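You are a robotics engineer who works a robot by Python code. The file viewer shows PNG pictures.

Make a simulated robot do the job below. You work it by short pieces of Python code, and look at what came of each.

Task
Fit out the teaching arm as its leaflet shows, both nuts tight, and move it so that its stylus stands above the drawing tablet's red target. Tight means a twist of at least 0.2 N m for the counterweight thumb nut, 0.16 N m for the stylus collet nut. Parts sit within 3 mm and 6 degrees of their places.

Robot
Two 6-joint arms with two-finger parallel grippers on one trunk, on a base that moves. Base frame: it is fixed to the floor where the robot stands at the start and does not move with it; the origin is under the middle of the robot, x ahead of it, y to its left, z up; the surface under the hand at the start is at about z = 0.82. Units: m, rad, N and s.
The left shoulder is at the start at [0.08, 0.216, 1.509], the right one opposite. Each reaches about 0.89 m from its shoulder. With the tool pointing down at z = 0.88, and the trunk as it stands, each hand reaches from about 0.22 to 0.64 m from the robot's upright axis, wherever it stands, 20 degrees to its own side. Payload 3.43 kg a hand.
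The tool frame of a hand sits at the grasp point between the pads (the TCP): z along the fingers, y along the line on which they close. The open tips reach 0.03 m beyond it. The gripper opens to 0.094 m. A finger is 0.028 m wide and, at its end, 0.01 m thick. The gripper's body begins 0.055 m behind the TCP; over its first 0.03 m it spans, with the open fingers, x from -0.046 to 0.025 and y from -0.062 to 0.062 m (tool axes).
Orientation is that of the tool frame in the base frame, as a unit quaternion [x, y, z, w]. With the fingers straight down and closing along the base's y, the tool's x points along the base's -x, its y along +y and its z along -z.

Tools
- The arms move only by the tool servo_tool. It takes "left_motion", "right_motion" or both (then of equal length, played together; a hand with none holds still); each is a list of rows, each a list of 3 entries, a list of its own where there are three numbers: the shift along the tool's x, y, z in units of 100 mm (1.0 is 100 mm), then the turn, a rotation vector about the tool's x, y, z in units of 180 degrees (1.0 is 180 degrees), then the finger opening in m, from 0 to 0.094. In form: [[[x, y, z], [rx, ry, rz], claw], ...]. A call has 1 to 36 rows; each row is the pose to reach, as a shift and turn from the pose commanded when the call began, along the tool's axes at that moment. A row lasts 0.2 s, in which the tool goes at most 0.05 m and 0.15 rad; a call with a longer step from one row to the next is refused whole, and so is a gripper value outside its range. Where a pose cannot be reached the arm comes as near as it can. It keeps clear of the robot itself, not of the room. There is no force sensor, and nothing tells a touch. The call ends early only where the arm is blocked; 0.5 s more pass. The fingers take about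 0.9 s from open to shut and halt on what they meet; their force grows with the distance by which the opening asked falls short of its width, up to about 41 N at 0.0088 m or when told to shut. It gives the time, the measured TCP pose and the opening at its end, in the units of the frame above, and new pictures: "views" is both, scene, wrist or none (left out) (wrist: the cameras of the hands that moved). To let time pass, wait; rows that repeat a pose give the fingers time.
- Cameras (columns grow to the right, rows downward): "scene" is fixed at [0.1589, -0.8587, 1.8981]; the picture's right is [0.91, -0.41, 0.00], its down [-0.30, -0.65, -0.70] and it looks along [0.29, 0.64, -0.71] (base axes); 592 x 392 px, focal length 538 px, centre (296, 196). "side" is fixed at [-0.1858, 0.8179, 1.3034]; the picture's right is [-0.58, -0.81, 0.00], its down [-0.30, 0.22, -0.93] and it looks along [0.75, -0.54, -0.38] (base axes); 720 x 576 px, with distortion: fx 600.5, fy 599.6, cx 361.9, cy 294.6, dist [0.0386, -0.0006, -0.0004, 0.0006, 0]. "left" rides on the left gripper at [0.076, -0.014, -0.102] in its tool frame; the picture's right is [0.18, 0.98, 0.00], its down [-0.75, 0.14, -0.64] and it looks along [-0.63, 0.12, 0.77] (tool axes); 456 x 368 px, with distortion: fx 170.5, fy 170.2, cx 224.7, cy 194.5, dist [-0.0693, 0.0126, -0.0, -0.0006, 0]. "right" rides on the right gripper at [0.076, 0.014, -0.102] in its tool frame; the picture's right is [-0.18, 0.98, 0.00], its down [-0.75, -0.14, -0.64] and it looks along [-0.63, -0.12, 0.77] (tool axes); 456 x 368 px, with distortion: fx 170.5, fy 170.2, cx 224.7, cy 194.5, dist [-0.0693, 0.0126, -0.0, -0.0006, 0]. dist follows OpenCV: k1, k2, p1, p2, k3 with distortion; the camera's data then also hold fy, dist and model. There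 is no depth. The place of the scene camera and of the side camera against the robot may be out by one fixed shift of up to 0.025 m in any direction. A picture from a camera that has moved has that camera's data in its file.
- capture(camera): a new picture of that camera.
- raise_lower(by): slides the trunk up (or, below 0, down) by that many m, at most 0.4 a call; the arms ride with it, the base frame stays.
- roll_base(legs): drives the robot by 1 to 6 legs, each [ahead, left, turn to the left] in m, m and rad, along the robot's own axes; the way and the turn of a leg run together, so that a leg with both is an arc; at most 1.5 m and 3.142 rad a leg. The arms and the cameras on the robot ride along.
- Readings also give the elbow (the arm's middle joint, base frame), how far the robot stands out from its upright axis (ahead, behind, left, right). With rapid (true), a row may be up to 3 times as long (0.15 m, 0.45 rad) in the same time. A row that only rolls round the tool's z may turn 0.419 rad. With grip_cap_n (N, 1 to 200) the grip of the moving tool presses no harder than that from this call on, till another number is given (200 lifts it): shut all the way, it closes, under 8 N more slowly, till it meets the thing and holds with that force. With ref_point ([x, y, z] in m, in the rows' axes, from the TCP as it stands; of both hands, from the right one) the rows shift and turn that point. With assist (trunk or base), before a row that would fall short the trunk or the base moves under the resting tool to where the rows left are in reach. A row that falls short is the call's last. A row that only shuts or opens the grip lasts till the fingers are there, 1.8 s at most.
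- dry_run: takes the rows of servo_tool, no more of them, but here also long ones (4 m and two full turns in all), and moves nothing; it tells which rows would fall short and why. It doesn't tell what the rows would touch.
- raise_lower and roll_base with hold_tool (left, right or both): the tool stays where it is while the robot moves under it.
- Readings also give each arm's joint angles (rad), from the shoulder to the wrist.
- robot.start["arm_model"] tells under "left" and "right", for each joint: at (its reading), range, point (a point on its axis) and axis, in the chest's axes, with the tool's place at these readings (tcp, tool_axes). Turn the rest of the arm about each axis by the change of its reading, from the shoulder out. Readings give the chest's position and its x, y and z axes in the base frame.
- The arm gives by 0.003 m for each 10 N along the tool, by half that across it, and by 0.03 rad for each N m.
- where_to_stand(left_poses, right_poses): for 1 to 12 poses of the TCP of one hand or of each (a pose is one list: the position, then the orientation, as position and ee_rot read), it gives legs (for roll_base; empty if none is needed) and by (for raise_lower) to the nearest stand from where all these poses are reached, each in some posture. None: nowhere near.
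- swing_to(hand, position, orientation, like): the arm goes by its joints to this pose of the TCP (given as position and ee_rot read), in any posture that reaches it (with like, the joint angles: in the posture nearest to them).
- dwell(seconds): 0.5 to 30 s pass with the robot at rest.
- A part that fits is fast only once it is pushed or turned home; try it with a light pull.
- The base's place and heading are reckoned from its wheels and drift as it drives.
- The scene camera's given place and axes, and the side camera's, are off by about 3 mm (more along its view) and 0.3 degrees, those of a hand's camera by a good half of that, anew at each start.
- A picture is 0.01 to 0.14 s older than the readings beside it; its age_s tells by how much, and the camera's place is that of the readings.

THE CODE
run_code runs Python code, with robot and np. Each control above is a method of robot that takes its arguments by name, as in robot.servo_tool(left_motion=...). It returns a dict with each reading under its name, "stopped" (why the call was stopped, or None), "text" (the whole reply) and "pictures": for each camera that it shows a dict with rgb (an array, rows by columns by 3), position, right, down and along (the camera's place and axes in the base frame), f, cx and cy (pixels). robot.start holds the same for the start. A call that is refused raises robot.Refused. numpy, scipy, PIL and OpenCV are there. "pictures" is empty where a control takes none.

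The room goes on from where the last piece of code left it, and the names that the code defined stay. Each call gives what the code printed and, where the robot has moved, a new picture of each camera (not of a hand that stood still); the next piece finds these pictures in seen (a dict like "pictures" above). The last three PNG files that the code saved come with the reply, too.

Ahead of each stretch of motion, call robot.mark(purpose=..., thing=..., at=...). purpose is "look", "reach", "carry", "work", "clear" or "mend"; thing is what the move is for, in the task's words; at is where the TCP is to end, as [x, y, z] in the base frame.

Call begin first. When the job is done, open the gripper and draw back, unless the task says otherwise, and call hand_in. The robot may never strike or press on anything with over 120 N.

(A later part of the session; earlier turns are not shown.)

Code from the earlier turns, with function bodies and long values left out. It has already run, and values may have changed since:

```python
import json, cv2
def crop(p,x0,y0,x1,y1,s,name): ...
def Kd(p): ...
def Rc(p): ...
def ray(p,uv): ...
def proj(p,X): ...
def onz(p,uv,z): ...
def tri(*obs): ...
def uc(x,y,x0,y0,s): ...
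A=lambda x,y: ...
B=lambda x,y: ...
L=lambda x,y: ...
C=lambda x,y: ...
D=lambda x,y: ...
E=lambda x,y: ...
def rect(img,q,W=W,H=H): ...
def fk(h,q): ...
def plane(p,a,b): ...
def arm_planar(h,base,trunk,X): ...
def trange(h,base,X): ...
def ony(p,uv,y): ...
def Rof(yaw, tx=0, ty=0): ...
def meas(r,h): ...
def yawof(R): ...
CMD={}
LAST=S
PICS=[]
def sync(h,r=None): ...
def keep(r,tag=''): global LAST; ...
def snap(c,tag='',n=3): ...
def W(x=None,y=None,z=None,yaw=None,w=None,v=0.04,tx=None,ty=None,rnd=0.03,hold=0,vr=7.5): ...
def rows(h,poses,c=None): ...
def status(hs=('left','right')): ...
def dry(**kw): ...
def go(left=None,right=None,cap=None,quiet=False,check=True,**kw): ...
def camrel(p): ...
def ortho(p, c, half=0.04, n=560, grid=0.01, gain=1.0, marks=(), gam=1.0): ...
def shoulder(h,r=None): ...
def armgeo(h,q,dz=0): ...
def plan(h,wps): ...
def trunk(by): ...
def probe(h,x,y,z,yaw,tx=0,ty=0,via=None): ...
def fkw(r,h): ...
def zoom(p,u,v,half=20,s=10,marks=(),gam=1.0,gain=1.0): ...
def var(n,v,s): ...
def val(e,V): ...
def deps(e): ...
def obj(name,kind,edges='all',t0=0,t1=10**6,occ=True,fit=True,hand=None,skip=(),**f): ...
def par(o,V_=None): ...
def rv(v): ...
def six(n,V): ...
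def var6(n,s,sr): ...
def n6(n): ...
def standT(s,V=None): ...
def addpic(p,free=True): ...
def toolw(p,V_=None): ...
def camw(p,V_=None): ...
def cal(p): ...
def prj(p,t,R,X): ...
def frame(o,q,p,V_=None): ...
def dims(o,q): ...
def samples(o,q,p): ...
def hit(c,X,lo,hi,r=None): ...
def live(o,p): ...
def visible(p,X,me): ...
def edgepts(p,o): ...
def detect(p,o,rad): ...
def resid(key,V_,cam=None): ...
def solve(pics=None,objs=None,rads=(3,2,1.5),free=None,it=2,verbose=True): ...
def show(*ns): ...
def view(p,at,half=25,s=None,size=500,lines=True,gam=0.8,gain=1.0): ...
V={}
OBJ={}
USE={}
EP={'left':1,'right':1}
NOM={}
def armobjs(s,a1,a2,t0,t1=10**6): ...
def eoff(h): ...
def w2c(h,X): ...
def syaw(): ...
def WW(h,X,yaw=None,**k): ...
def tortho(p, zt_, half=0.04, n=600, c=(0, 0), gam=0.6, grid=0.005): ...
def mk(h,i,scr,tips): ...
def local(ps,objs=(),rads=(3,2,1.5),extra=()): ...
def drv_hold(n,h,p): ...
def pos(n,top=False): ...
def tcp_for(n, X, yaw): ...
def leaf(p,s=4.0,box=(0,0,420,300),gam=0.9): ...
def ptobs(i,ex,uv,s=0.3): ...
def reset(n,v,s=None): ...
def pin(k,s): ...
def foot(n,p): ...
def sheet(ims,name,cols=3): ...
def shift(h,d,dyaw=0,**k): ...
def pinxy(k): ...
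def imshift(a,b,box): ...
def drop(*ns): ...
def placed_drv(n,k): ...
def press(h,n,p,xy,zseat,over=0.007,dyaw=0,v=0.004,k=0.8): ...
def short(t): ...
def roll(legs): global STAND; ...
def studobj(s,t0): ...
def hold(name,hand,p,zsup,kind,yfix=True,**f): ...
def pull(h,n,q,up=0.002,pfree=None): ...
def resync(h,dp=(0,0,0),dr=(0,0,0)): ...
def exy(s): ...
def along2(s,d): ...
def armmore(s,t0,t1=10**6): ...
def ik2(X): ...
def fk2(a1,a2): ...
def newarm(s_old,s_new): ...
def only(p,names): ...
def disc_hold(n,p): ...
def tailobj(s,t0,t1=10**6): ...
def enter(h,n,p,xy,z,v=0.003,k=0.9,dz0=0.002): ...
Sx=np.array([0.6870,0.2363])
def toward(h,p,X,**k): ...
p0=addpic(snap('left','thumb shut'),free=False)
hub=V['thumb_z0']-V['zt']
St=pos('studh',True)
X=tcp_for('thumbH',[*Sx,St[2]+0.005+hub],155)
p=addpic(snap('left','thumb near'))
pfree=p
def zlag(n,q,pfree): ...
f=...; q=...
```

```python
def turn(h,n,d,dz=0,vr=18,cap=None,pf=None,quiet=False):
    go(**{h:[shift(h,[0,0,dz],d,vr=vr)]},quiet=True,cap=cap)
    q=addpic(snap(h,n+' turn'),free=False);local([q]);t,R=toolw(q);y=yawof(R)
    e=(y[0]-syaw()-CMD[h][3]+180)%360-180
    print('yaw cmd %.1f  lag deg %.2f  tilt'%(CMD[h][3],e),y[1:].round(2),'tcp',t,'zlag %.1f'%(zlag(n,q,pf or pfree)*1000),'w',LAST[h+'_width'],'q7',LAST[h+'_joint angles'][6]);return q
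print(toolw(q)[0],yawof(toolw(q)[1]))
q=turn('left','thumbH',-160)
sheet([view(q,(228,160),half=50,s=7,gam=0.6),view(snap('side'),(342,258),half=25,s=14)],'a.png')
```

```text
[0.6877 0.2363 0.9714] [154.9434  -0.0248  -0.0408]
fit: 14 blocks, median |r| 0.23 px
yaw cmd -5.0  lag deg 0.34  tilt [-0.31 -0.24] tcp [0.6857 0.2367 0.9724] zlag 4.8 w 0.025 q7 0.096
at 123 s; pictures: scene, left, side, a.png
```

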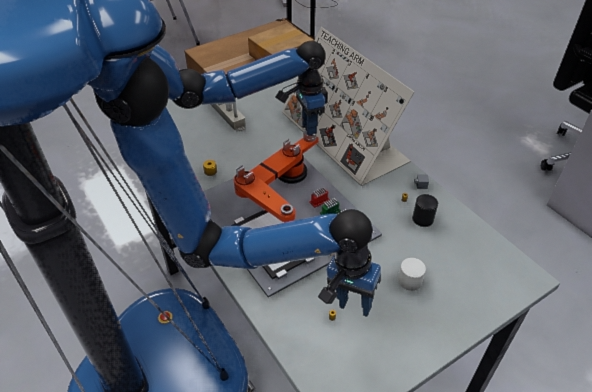

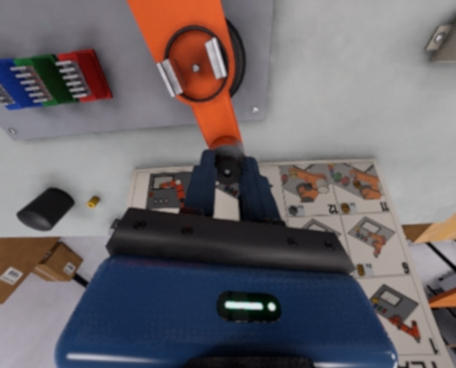

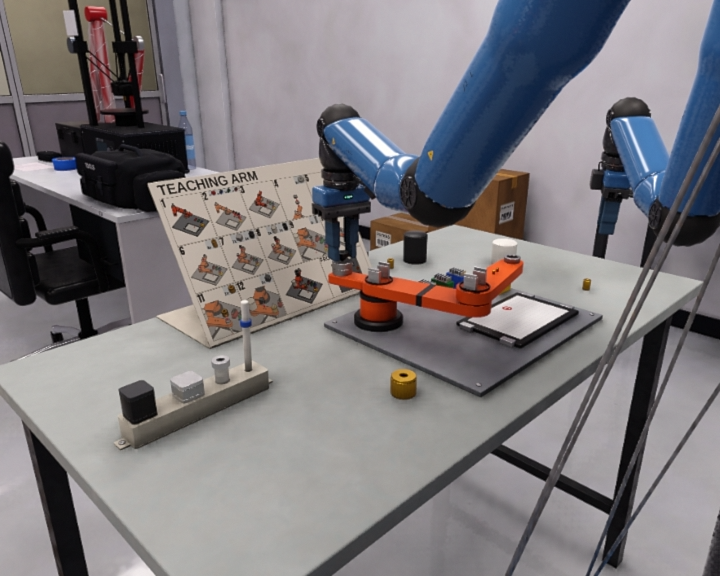

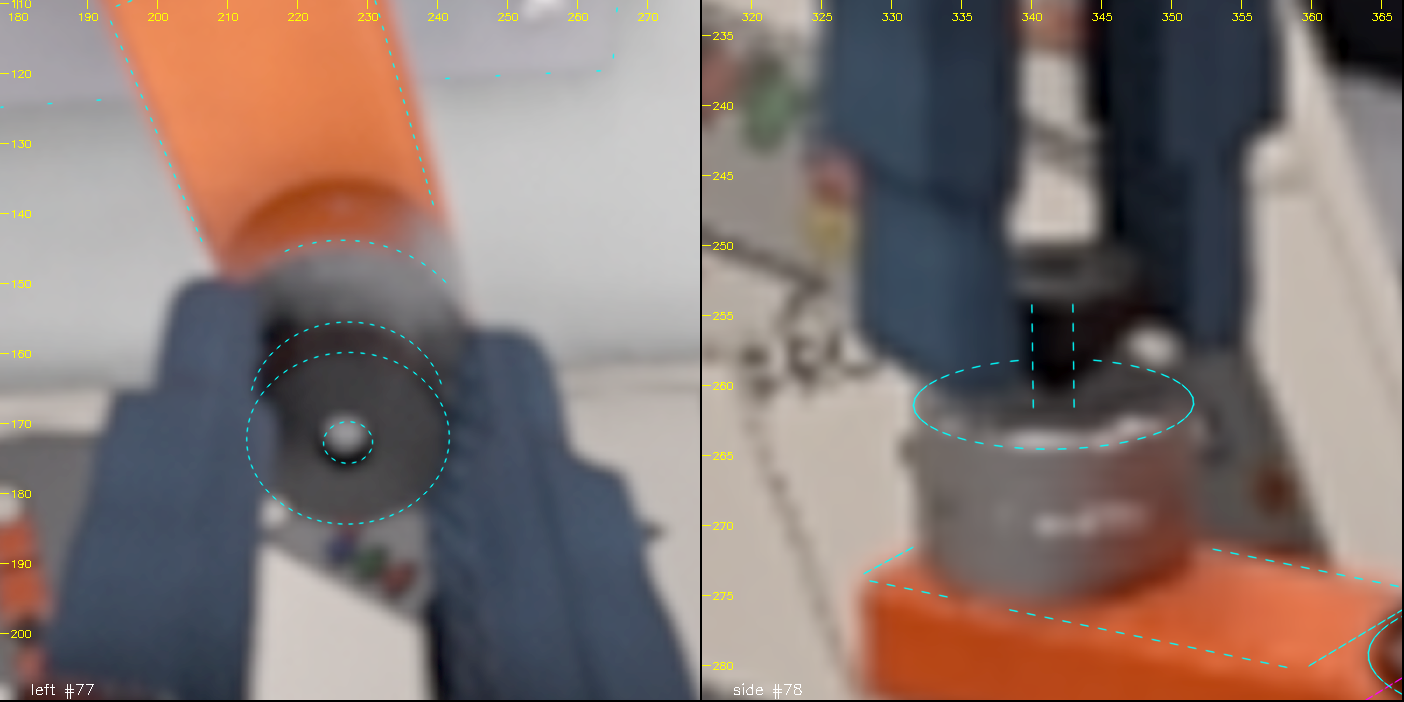

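```python
solve(rads=(2,1.5));show('Hleft','zt','thumbH','studh','tz')
for i in range(71,78):
    if i in USE and USE[i]['cam']=='left':print(i,toolw(USE[i])[0],USE[i]['cmd'][:4],np.array(USE[i]['position'])[2],USE[i]['tcp'][0][2])
sheet([zoom(PICS[i],227,172,10,20,gam=0.6) for i in(73,74,75,76,77)],'a.png',5)
```

```text
fit: 562 blocks, median |r| 0.25 px
Hleft [ 1.96 -2.84 -0.9 ] [-0.16  0.01  0.06] sd [0.2 0.1 0.4]
zt 818.41(0.41)
thumbH z0=-28.6(0.7) r=12.4(0.0) h=7.7(0.1) x=0.2(0.4) y=0.3(0.1) views [70, 71, 73, 74, 75, 76, 77]
studh x=686.5 y=236.3 z0=911.2(0.4) h=37.4(0.7) r=2.7(0.0) views [51, 53, 54, 58, 66]
tz 909.76(0.39)
71 [0.6868 0.2359 0.9868] [  0.6862   0.2373   0.9878 155.0377] 1.0904 0.9874
73 [0.6877 0.2363 0.9786] [  0.6861   0.2377   0.9793 155.0377] 1.0815 0.9798
74 [0.6877 0.2362 0.974 ] [  0.6861   0.2377   0.9758 155.0377] 1.0772 0.9741
75 [0.6873 0.2364 0.972 ] [  0.6861   0.2377   0.9723 155.0377] 1.0751 0.9715
76 [0.6872 0.2363 0.9719] [  0.6861   0.2377   0.9688 155.0377] 1.0752 0.9715
77 [0.6857 0.2367 0.9724] [ 0.6861  0.2377  0.9688 -4.9623] 1.075 0.9724
at 123 s; pictures: a.png
```

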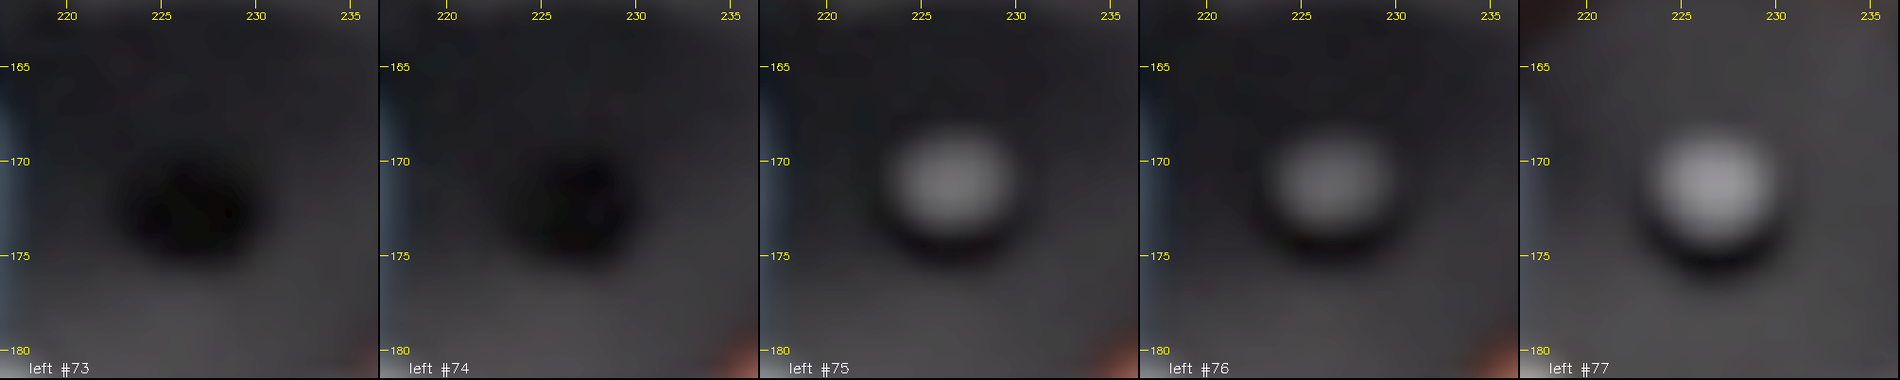

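```python
q=turn('left','thumbH',-172)
print(np.array(q['position'])[2],q['tcp'][0][2])
sheet([zoom(PICS[77],227,172,10,20,gam=0.6),zoom(q,227,172,10,20,gam=0.6),view(q,(228,160),half=50,s=7,gam=0.6),view(snap('side'),(342,258),half=20,s=17,lines=False,gam=0.6)],'a.png',4)
sheet([leaf(q,5,(0,60,330,310))],'b.png')
```

```text
fit: 18 blocks, median |r| 0.40 px
yaw cmd -177.0  lag deg 0.17  tilt [ 0.04 -0.14] tcp [0.6873 0.2364 0.9717] zlag 3.9 w 0.025 q7 -2.908
1.0744 0.9711
at 126 s; pictures: scene, left, side, a.png, b.png
```

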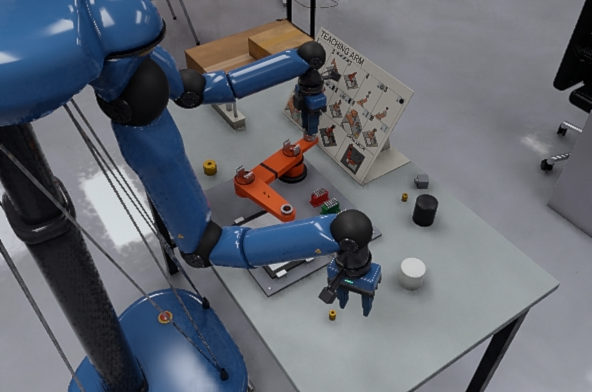

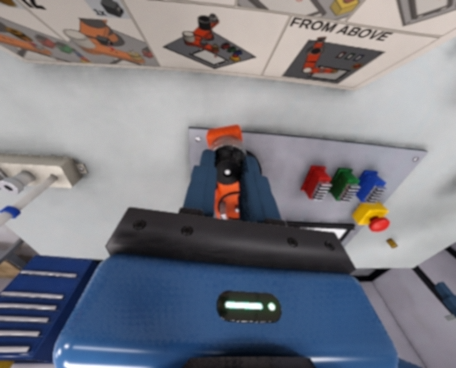

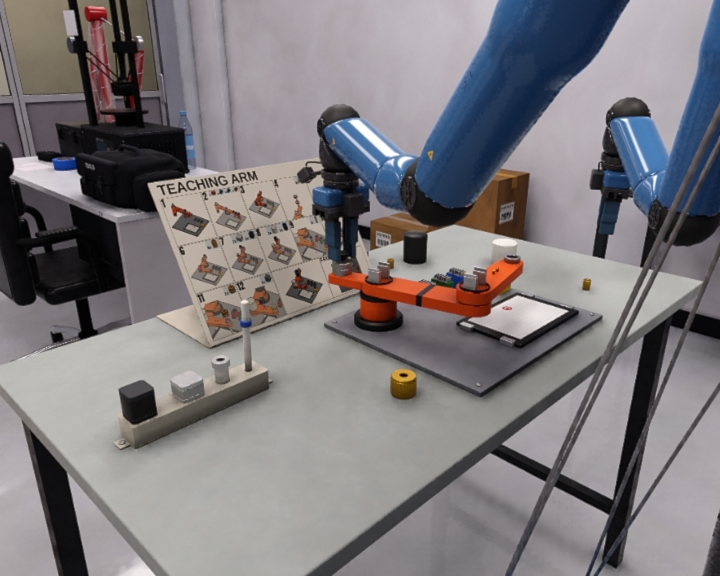

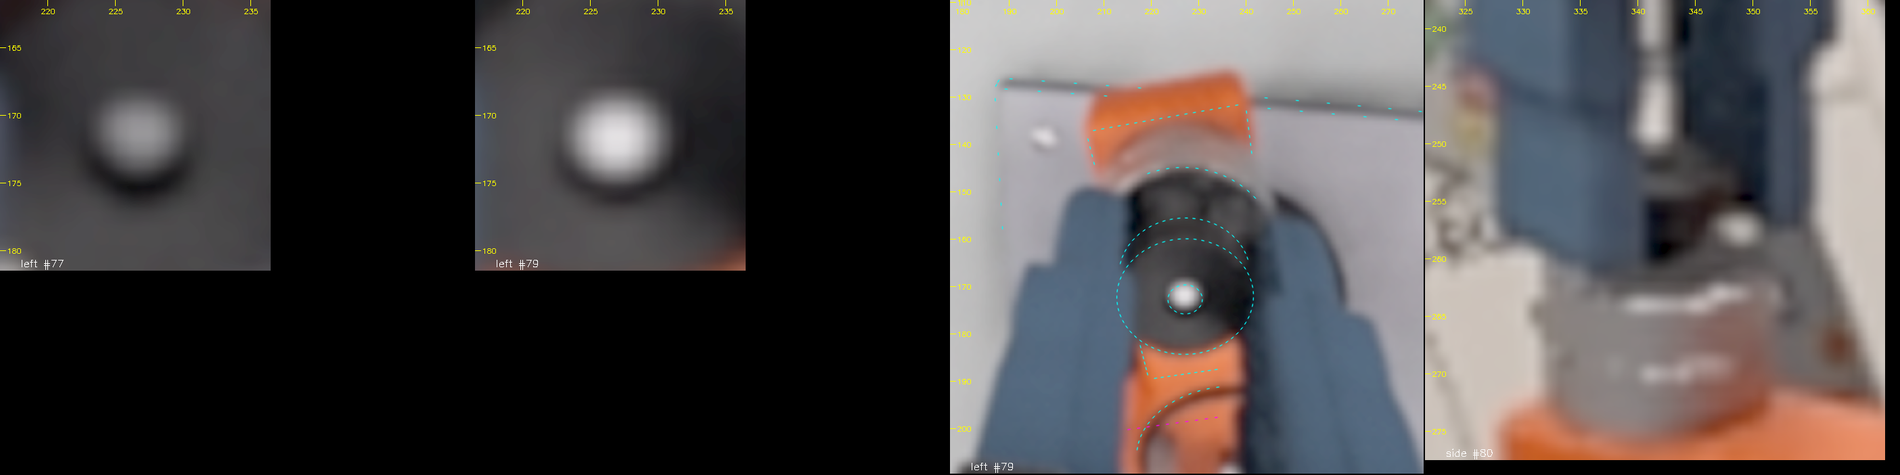

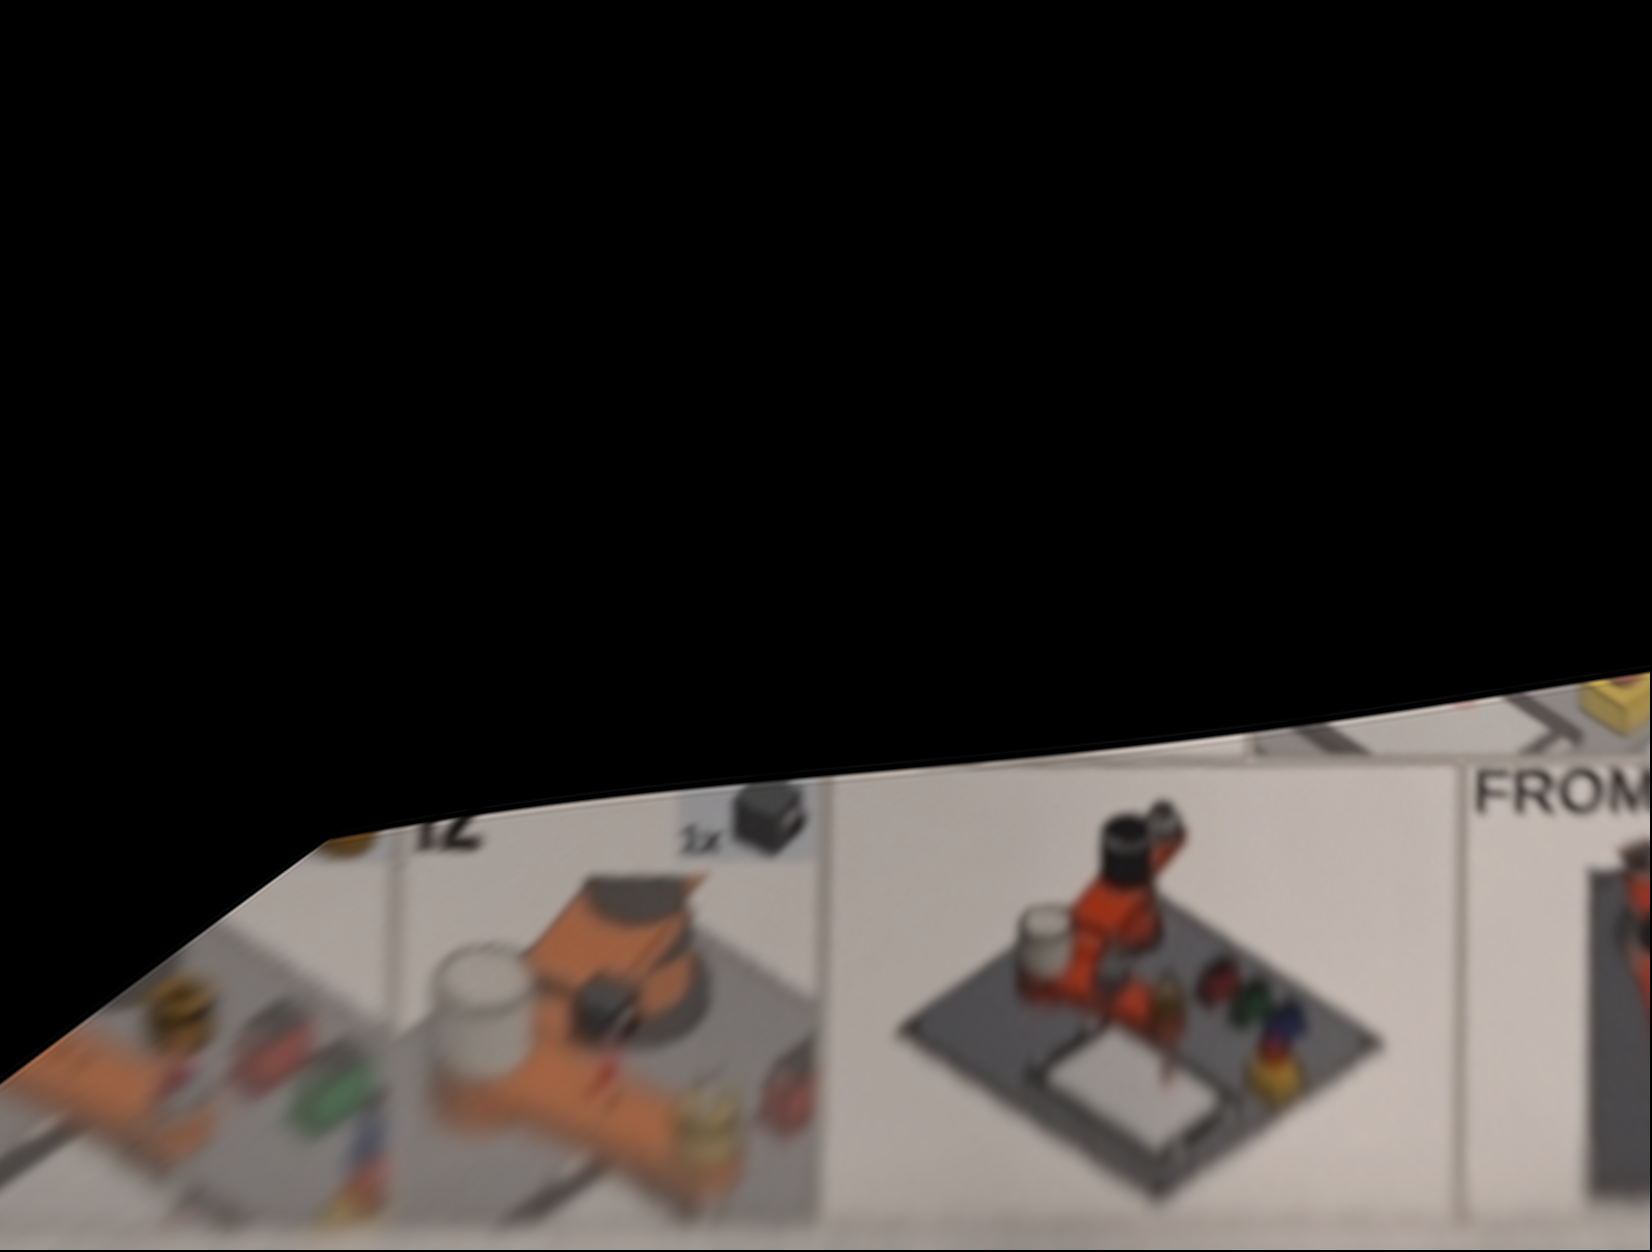

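```python
def rewind(h,d,w,dz=0):
    go(**{h:[shift(h,[0,0,dz],w=w)]},quiet=True)
    go(**{h:[shift(h,[0,0,0],d,vr=22)]},quiet=True)
OBJ['thumbH']['t1']=OBJ['thumbHh']['t1']=len(PICS)
rewind('left',332,0.034,dz=0.0025)
pa=addpic(snap('left','thumb open'),free=False);local([pa]);print(toolw(pa)[0],CMD['left'])
sa=snap('side',n=6)
sheet([zoom(pa,227,168,20,14,gam=0.6),view(sa,(342,258),half=20,s=14,lines=False,gam=0.6),zoom(PICS[72],342,258,20,14,gam=0.6)],'a.png',4)
```

```text
fit: 15 blocks, median |r| 0.31 px
[0.6876 0.2369 0.9697] [  0.6861   0.2377   0.9713 155.0377   0.       0.    ]
at 130 s; pictures: scene, left, side, a.png
```

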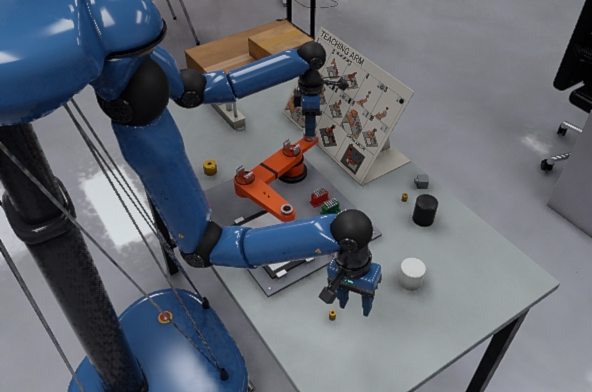

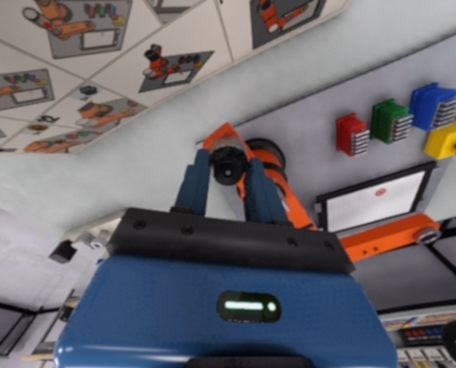

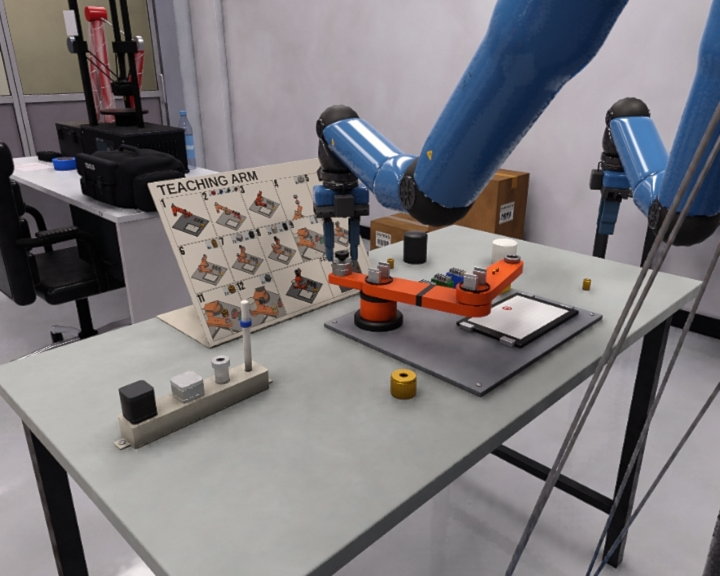

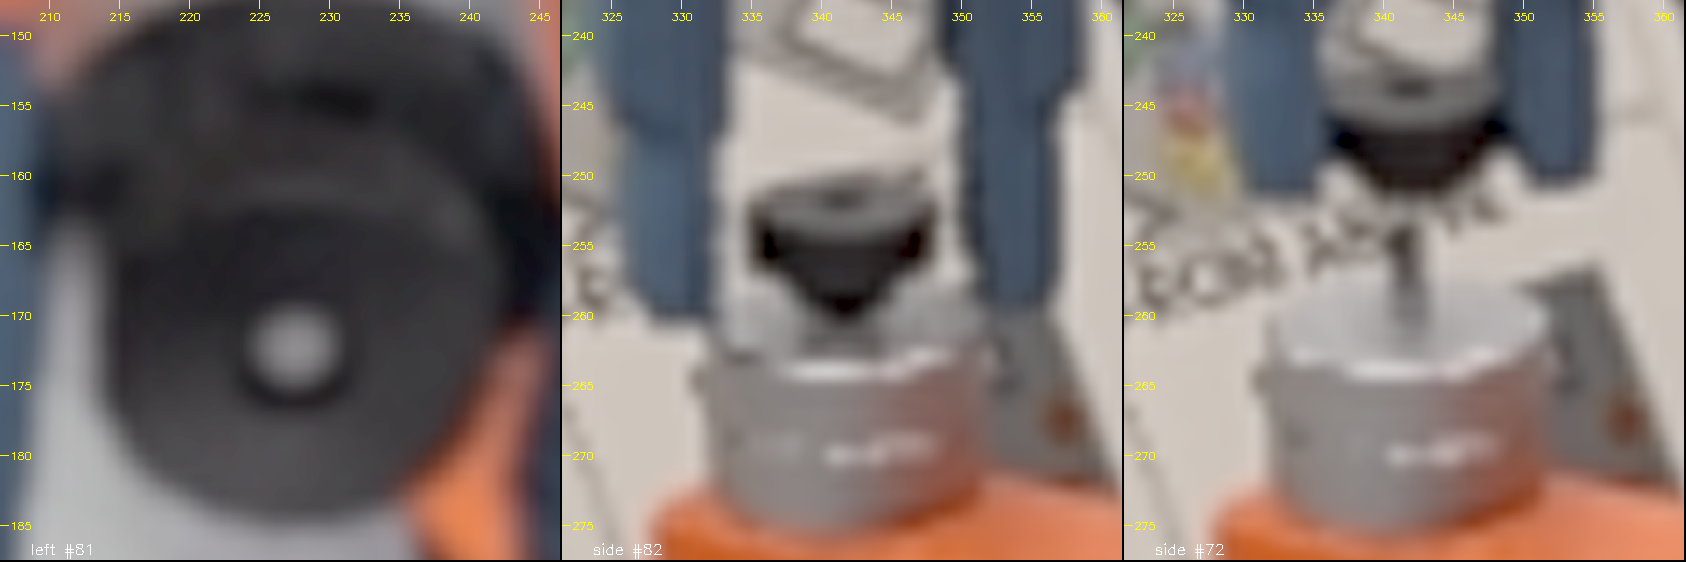

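```python
def nutrow(s):
    g_=s['rgb'].astype(float).mean(2);return g_[246:266,339:345].mean(1).round().astype(int)
go(left=[W(w=0)],quiet=True)
q0=addpic(snap('left','regrip'),free=False);local([q0]);print(toolw(q0)[0])
go(left=[shift('left',[0,0,-0.0012],v=0.002,rnd=0),shift('left',[0,0,-0.003],-332,vr=8)] if False else [shift('left',[0,0,-0.002],v=0.002)],quiet=True)
q=turn('left','thumbH',-332,pf=pa)
print(np.array(q['position'])[2],q['tcp'][0][2],'turn 1 ended at',toolw(PICS[79])[0])
sheet([zoom(PICS[79],227,172,14,16,gam=0.6),zoom(q,227,172,14,16,gam=0.6),zoom(PICS[80],342,258,20,11,gam=0.6),zoom(snap('side'),342,258,20,11,gam=0.6)],'a.png',4)
```

```text
fit: 15 blocks, median |r| 0.31 px
[0.6878 0.2363 0.9694]
fit: 17 blocks, median |r| 0.43 px
yaw cmd -177.0  lag deg -0.01  tilt [ 0.06 -0.06] tcp [0.6876 0.2364 0.969 ] zlag 1.3 w 0.0244 q7 -2.911
1.0714 0.9686 turn 1 ended at [0.6873 0.2364 0.9717]
at 136 s; pictures: scene, left, side, a.png
```

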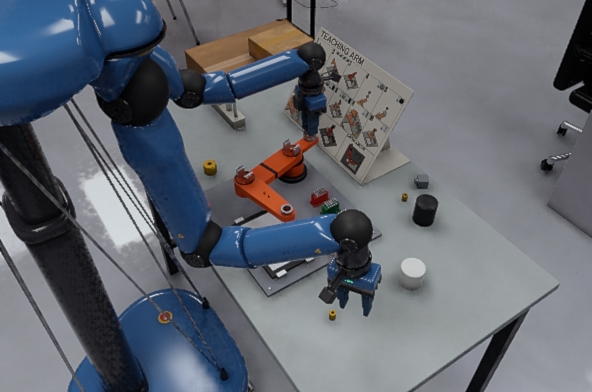

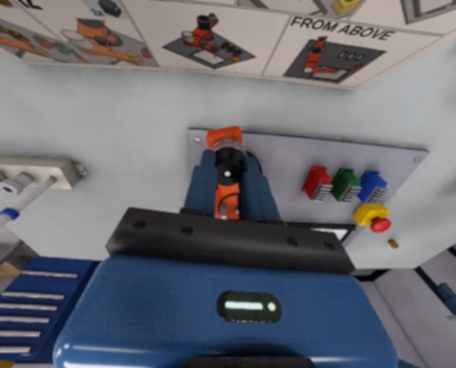

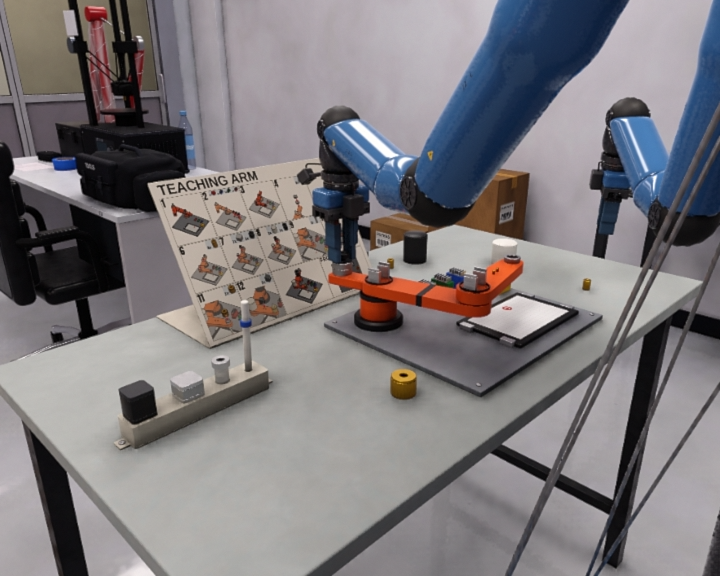

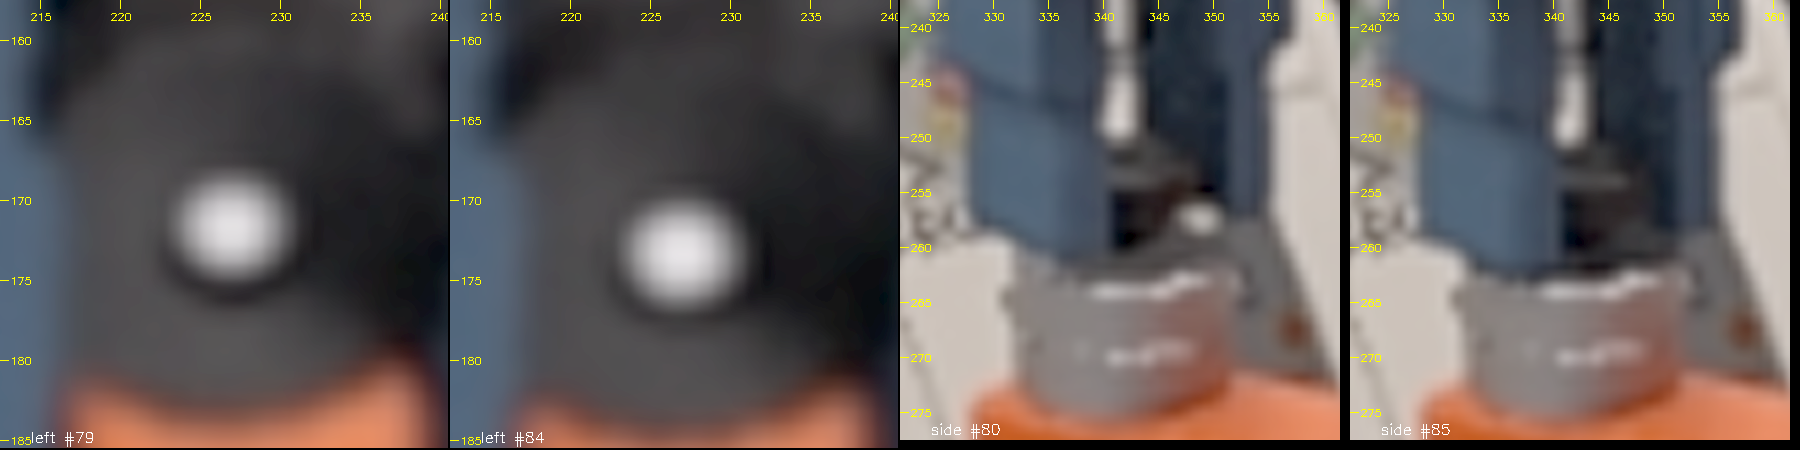

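```python
def stroke(h,n,d=332,w=0.034,pf=None,dz=0,cap=None):
    go(**{h:[W(w=w)]},quiet=True)
    go(**{h:[shift(h,[0,0,0],d,vr=22)]},quiet=True)
    o=addpic(snap(h,n+' open'),free=False);local([o]);s=snap('side')
    go(**{h:[shift(h,[0,0,dz],w=0)]},quiet=True,cap=cap)
    q=turn(h,n,-d,pf=o);return o,s,q
o3,s3,q3=stroke('left','thumbH')
sheet([zoom(PICS[84],227,172,14,14,gam=0.6),zoom(q3,227,172,14,14,gam=0.6),zoom(sa,342,256,14,14,gam=0.6),zoom(s3,342,256,14,14,gam=0.6)],'a.png',4)
print(nutrow(sa),nutrow(s3),sep='\n')
```

```text
fit: 15 blocks, median |r| 0.32 px
fit: 17 blocks, median |r| 0.40 px
yaw cmd -177.0  lag deg 0.01  tilt [0.03 0.32] tcp [0.687  0.2364 0.9677] zlag -0.6 w 0.0234 q7 -2.911
[164 166 166 160 106  60  49  64  46  17  13  14  13  11  34  52  55  83 157  95]
[163 166 165 160 138  74  48  60  67  30  13  14  13   8  21  44  42  77 159  96]
at 146 s; pictures: scene, side, a.png
```

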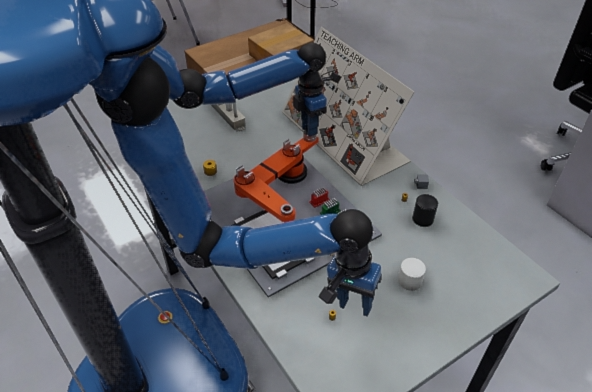

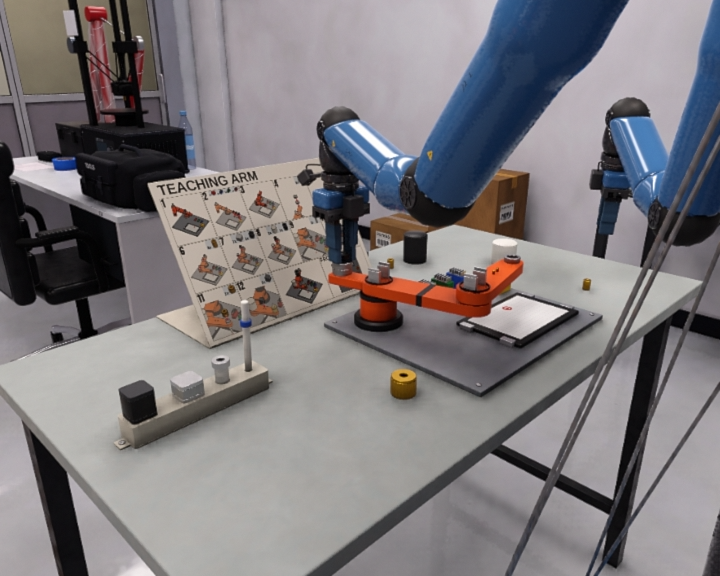

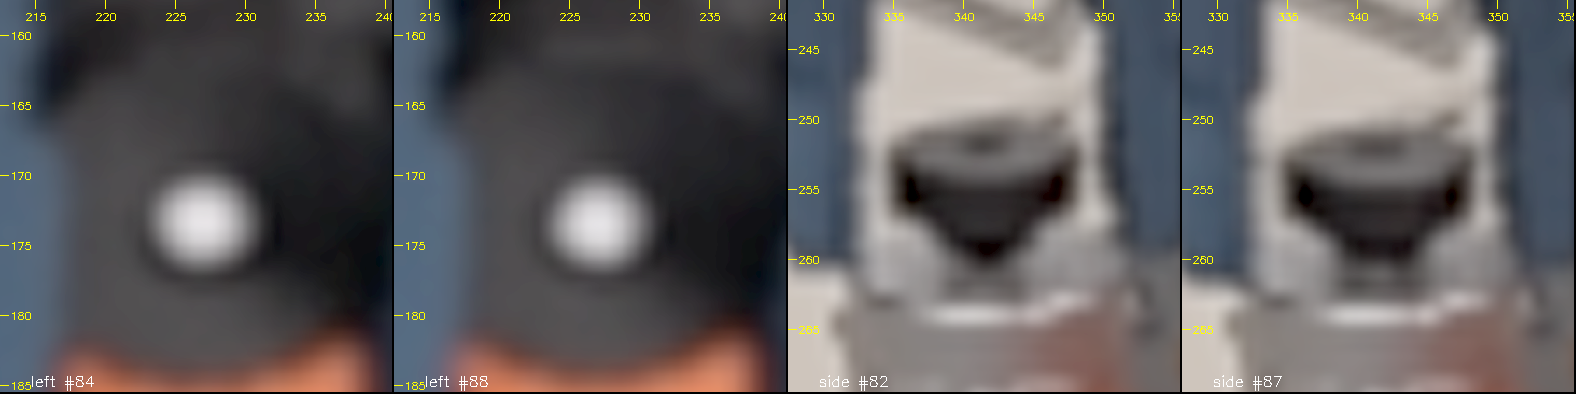

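```python
o4,s4,q4=stroke('left','thumbH')
sheet([zoom(o3,227,172,14,14,gam=0.6),zoom(o4,227,172,14,14,gam=0.6),zoom(q4,227,172,14,14,gam=0.6),zoom(s4,342,256,14,14,gam=0.6)],'a.png',4)
print(nutrow(sa),nutrow(s3),nutrow(s4),sep='\n')
```

```text
fit: 15 blocks, median |r| 0.32 px
fit: 17 blocks, median |r| 0.42 px
yaw cmd -177.0  lag deg 0.07  tilt [0.17 0.22] tcp [0.6876 0.2363 0.9675] zlag -0.5 w 0.0252 q7 -2.909
[164 166 166 160 106  60  49  64  46  17  13  14  13  11  34  52  55  83 157  95]
[163 166 165 160 138  74  48  60  67  30  13  14  13   8  21  44  42  77 159  96]
[164 165 164 159 141  99  57  67  68  48  18  13  14  12   9  27  33  72 159  97]
at 156 s; pictures: scene, side, a.png
```

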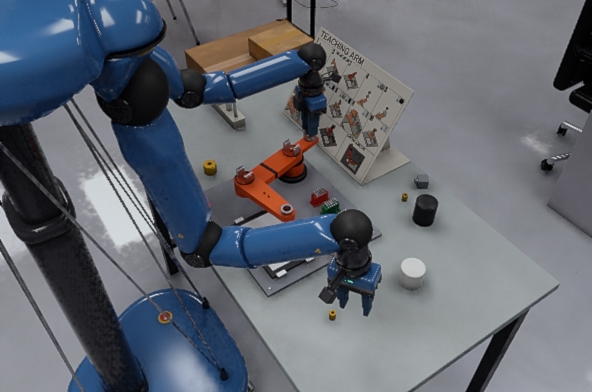

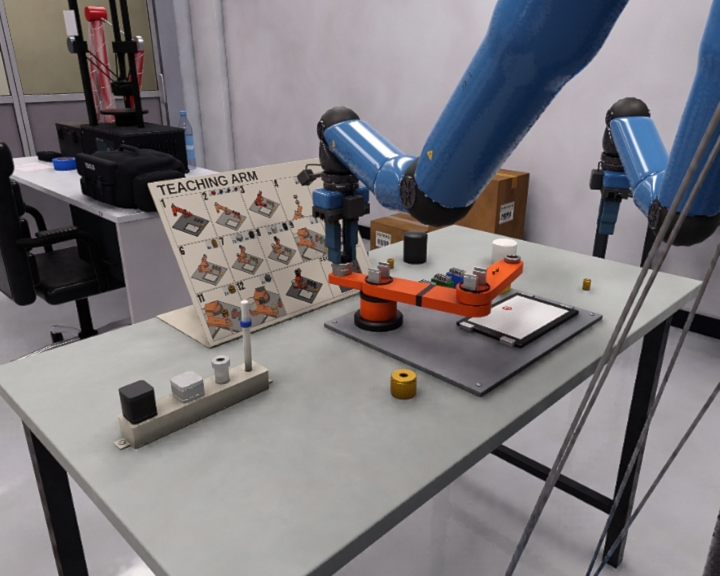

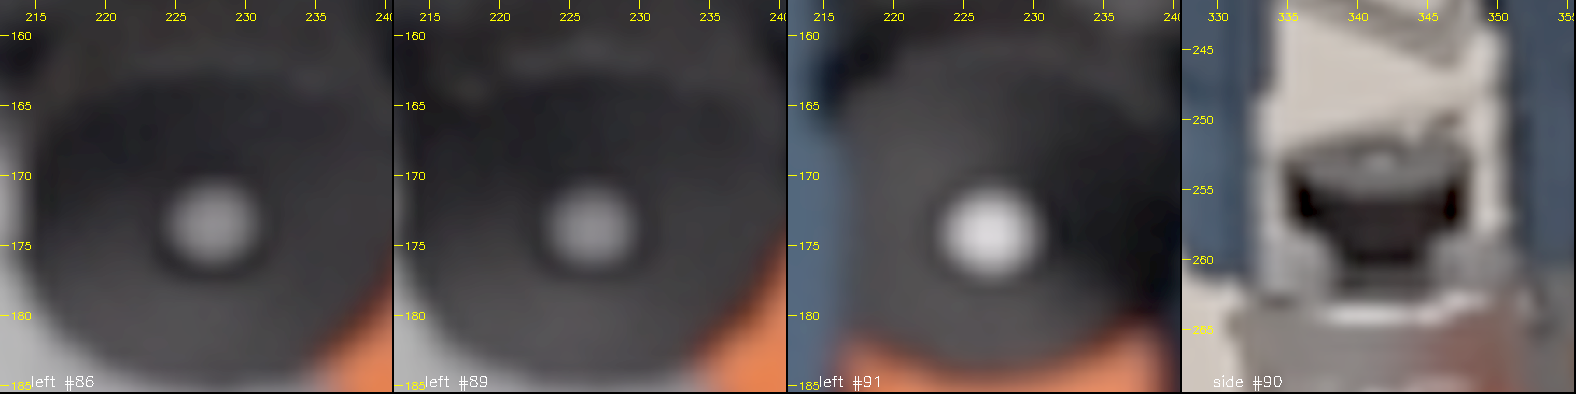

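```python
o5,s5,q5=stroke('left','thumbH')
sheet([zoom(o5,227,172,14,14,gam=0.6),zoom(q5,227,172,14,14,gam=0.6),zoom(s5,342,256,14,14,gam=0.6)],'a.png',4)
print(nutrow(s4),nutrow(s5),sep='\n')
```

```text
fit: 15 blocks, median |r| 0.32 px
fit: 17 blocks, median |r| 0.40 px
yaw cmd -177.0  lag deg 0.15  tilt [0.27 0.08] tcp [0.6875 0.2361 0.9683] zlag 0.0 w 0.0235 q7 -2.906
[164 165 164 159 141  99  57  67  68  48  18  13  14  12   9  27  33  72 159  97]
[164 166 165 159 145 117  73  77  76  63  31  13  13  12   9  15  24  71 159  96]
at 167 s; pictures: scene, side, a.png
```

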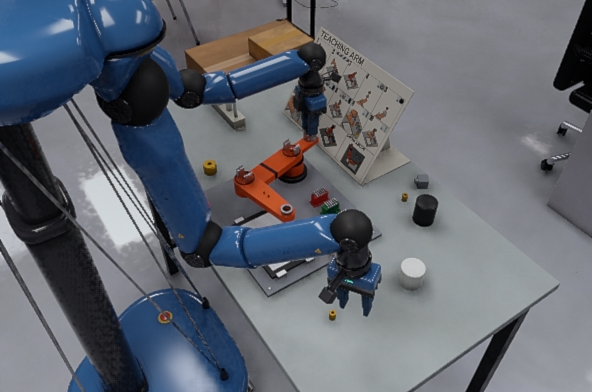

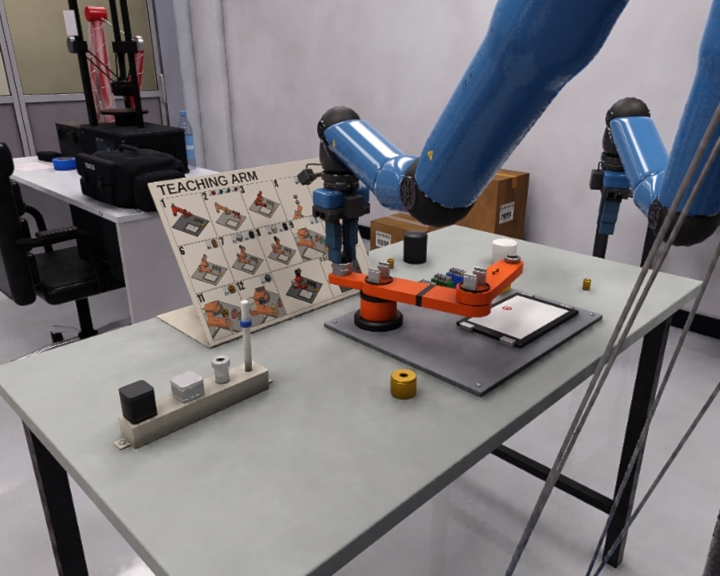

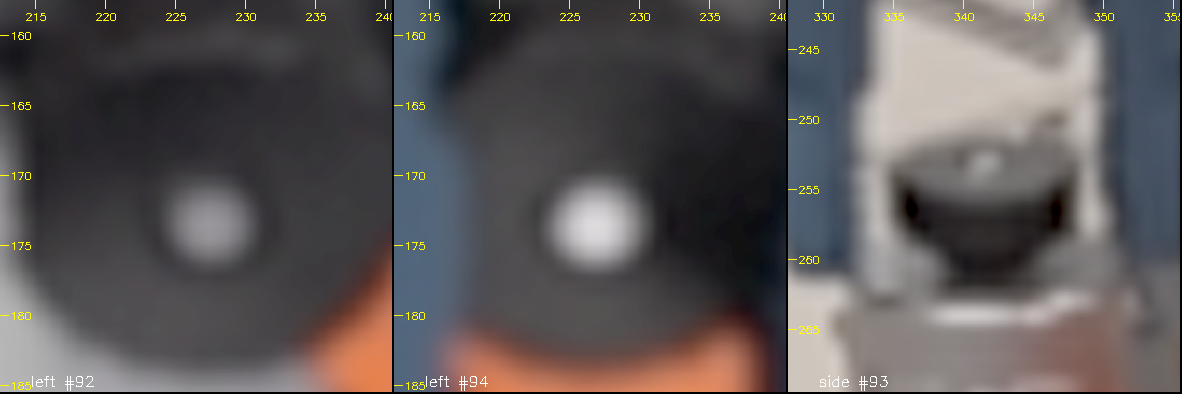

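```python
def relyaw(a,b,mask=None):
    # precise small rotation of the camera between two pictures, from tracked background points
    A_=cv2.cvtColor(a['rgb'],cv2.COLOR_RGB2GRAY);B_=cv2.cvtColor(b['rgb'],cv2.COLOR_RGB2GRAY)
    m=np.zeros_like(A_);m[6:195,6:-6]=255;m[120:,135:320]=0;m[195:300,6:50]=255;m[195:300,400:-6]=255
    pts=cv2.goodFeaturesToTrack(A_,250,0.02,4,mask=m);p1,st,_=cv2.calcOpticalFlowPyrLK(A_,B_,pts,None,winSize=(13,13),maxLevel=1,criteria=(3,50,1e-4))
    ok=st[:,0]==1;u0=pts[ok,0];u1=p1[ok,0];ca=cal(a);t,R=camw(a);T,_=toolw(a)
    X=[];keep_=[]
    for i,u in enumerate(u0):
        o,v=ray(ca,u)
        if v[2]<-0.15:X.append(o+v*(0.84-o[2])/v[2]);keep_.append(i)
    X=np.array(X);u1=u1[keep_]
    from scipy.optimize import least_squares
    f=lambda x:np.r_[((prj(a,T+x[:3]*1e-3+rv(np.radians(x[3:]))@(t-T),rv(np.radians(x[3:]))@R,X)-u1)).ravel()]
    s=least_squares(f,np.zeros(6),loss='cauchy',f_scale=0.1);return s.x.round(2)
go(left=[W(w=0.034)],quiet=True);r5=addpic(snap('left','thumb release'),free=False);local([r5])
print('spring-back mm,deg',relyaw(q5,r5),LAST['left_joint angles'][6])
for a in(PICS[79],PICS[84],q3,q4,q5):print(a['id'],relyaw(r5,a))
go(left=[shift('left',[0,0,0],332,vr=22)],quiet=True)
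o6=addpic(snap('left','thumb open'),free=False);local([o6]);s6=snap('side')
print(nutrow(s4),nutrow(s5),nutrow(s6),sep='\n')
for a,b in((sa,s3),(s3,s4),(s4,s5),(s5,s6)):print(imshift(a,b,(334,252,350,259)))
sheet([zoom(o6,227,172,14,14,gam=0.6),zoom(s5,342,256,14,14,gam=0.6),zoom(s6,342,256,14,14,gam=0.6)],'a.png',4)
```

```text
fit: 18 blocks, median |r| 0.39 px
spring-back mm,deg [-0.93  0.61 -0.1  -0.01  0.03 -0.05] -2.908
79 [ 0.27 -0.15  4.14 -0.22 -0.43  0.05]
84 [ 0.9  -0.25  1.15 -0.21 -0.22 -0.12]
88 [ 0.31 -0.19 -0.52 -0.24  0.2  -0.09]
91 [ 1.01 -0.25 -0.66 -0.1   0.11 -0.03]
94 [ 0.91 -0.61  0.08  0.01 -0.03  0.05]
fit: 15 blocks, median |r| 0.33 px
[164 165 164 159 141  99  57  67  68  48  18  13  14  12   9  27  33  72 159  97]
[164 166 165 159 145 117  73  77  76  63  31  13  13  12   9  15  24  71 159  96]
[163 165 165 159 145 122  81  76  75  64  35  14  13  12   9  12  25  74 163  99]
(array([0.1 , 0.51]), 0.989)
(array([-0.16,  0.47]), 0.958)
(array([0.15, 0.52]), 0.96)
(array([-0.06,  0.15]), 0.989)
at 171 s; pictures: scene, left, side, a.png
```

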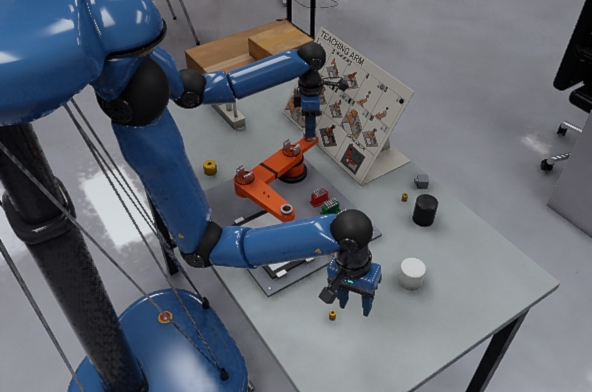

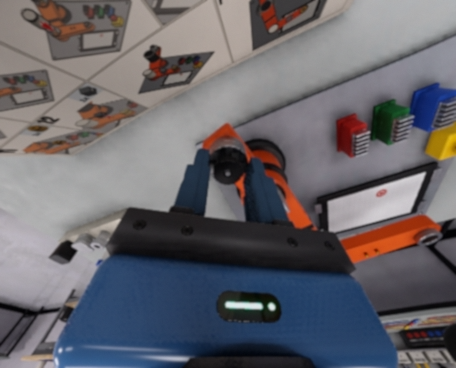

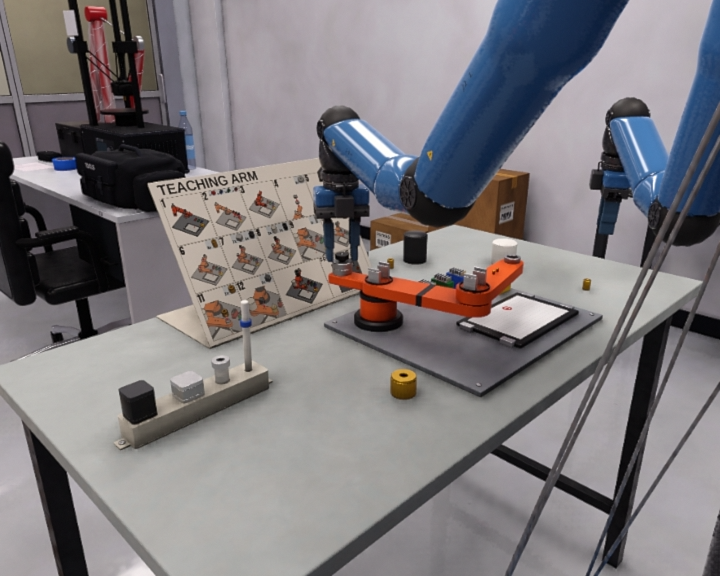

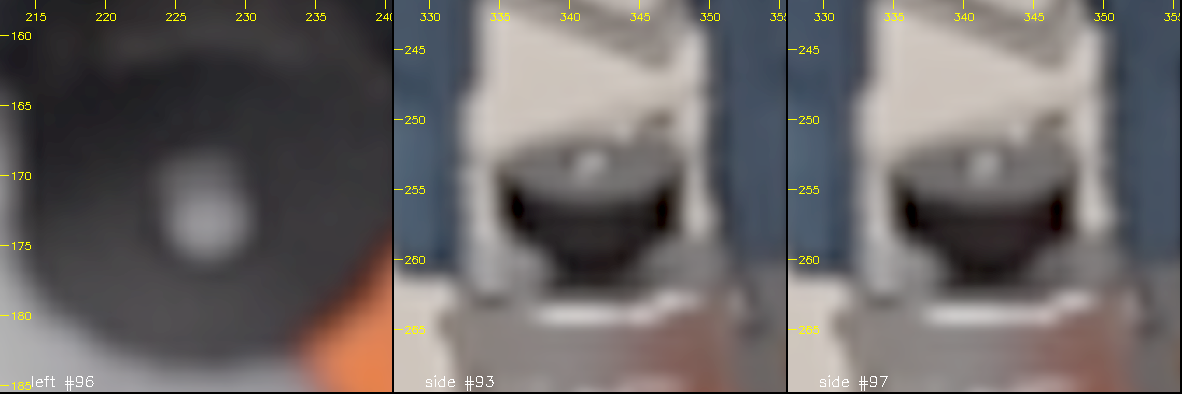

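```python
go(left=[W(w=0)],quiet=True,cap=32)
g0=addpic(snap('left','regrip'),free=False);local([g0]);print('gripped',relyaw(o6,g0),LAST['left_joint angles'][6],LAST['left_width'])
q70=LAST['left_joint angles'][6];tot=0
for i in range(3):
    go(left=[shift('left',[0,0,0],-9,vr=4.5)],quiet=True);tot+=9
    q=addpic(snap('left','snug'),free=False);local([q],rads=(3,2,1.5))
    print(tot,'lag by picture %.2f'%(yawof(toolw(q)[1])[0]-yawof(toolw(o6)[1])[0]+tot),'by joint %.2f'%(np.degrees(LAST['left_joint angles'][6]-q70)+tot),'by camera pose %.2f'%(yawof(Rc(q)@NOM['left'][1].T)[0]-yawof(Rc(o6)@NOM['left'][1].T)[0]+tot),'w',LAST['left_width'],toolw(q)[0])
```

```text
fit: 15 blocks, median |r| 0.35 px
gripped [ 0.22 -0.55 -0.4  -0.05  0.03  0.  ] 2.885 0.0247
fit: 15 blocks, median |r| 0.33 px
9 lag by picture 0.52 by joint 0.29 by camera pose 0.37 w 0.0242 [0.6872 0.2359 0.9683]
fit: 14 blocks, median |r| 0.31 px
18 lag by picture 0.47 by joint 0.30 by camera pose 0.45 w 0.0231 [0.6874 0.236  0.968 ]
fit: 13 blocks, median |r| 0.32 px
27 lag by picture 0.66 by joint 0.53 by camera pose 0.61 w 0.0231 [0.6873 0.2358 0.9683]
at 175 s; pictures: scene, left, side
```

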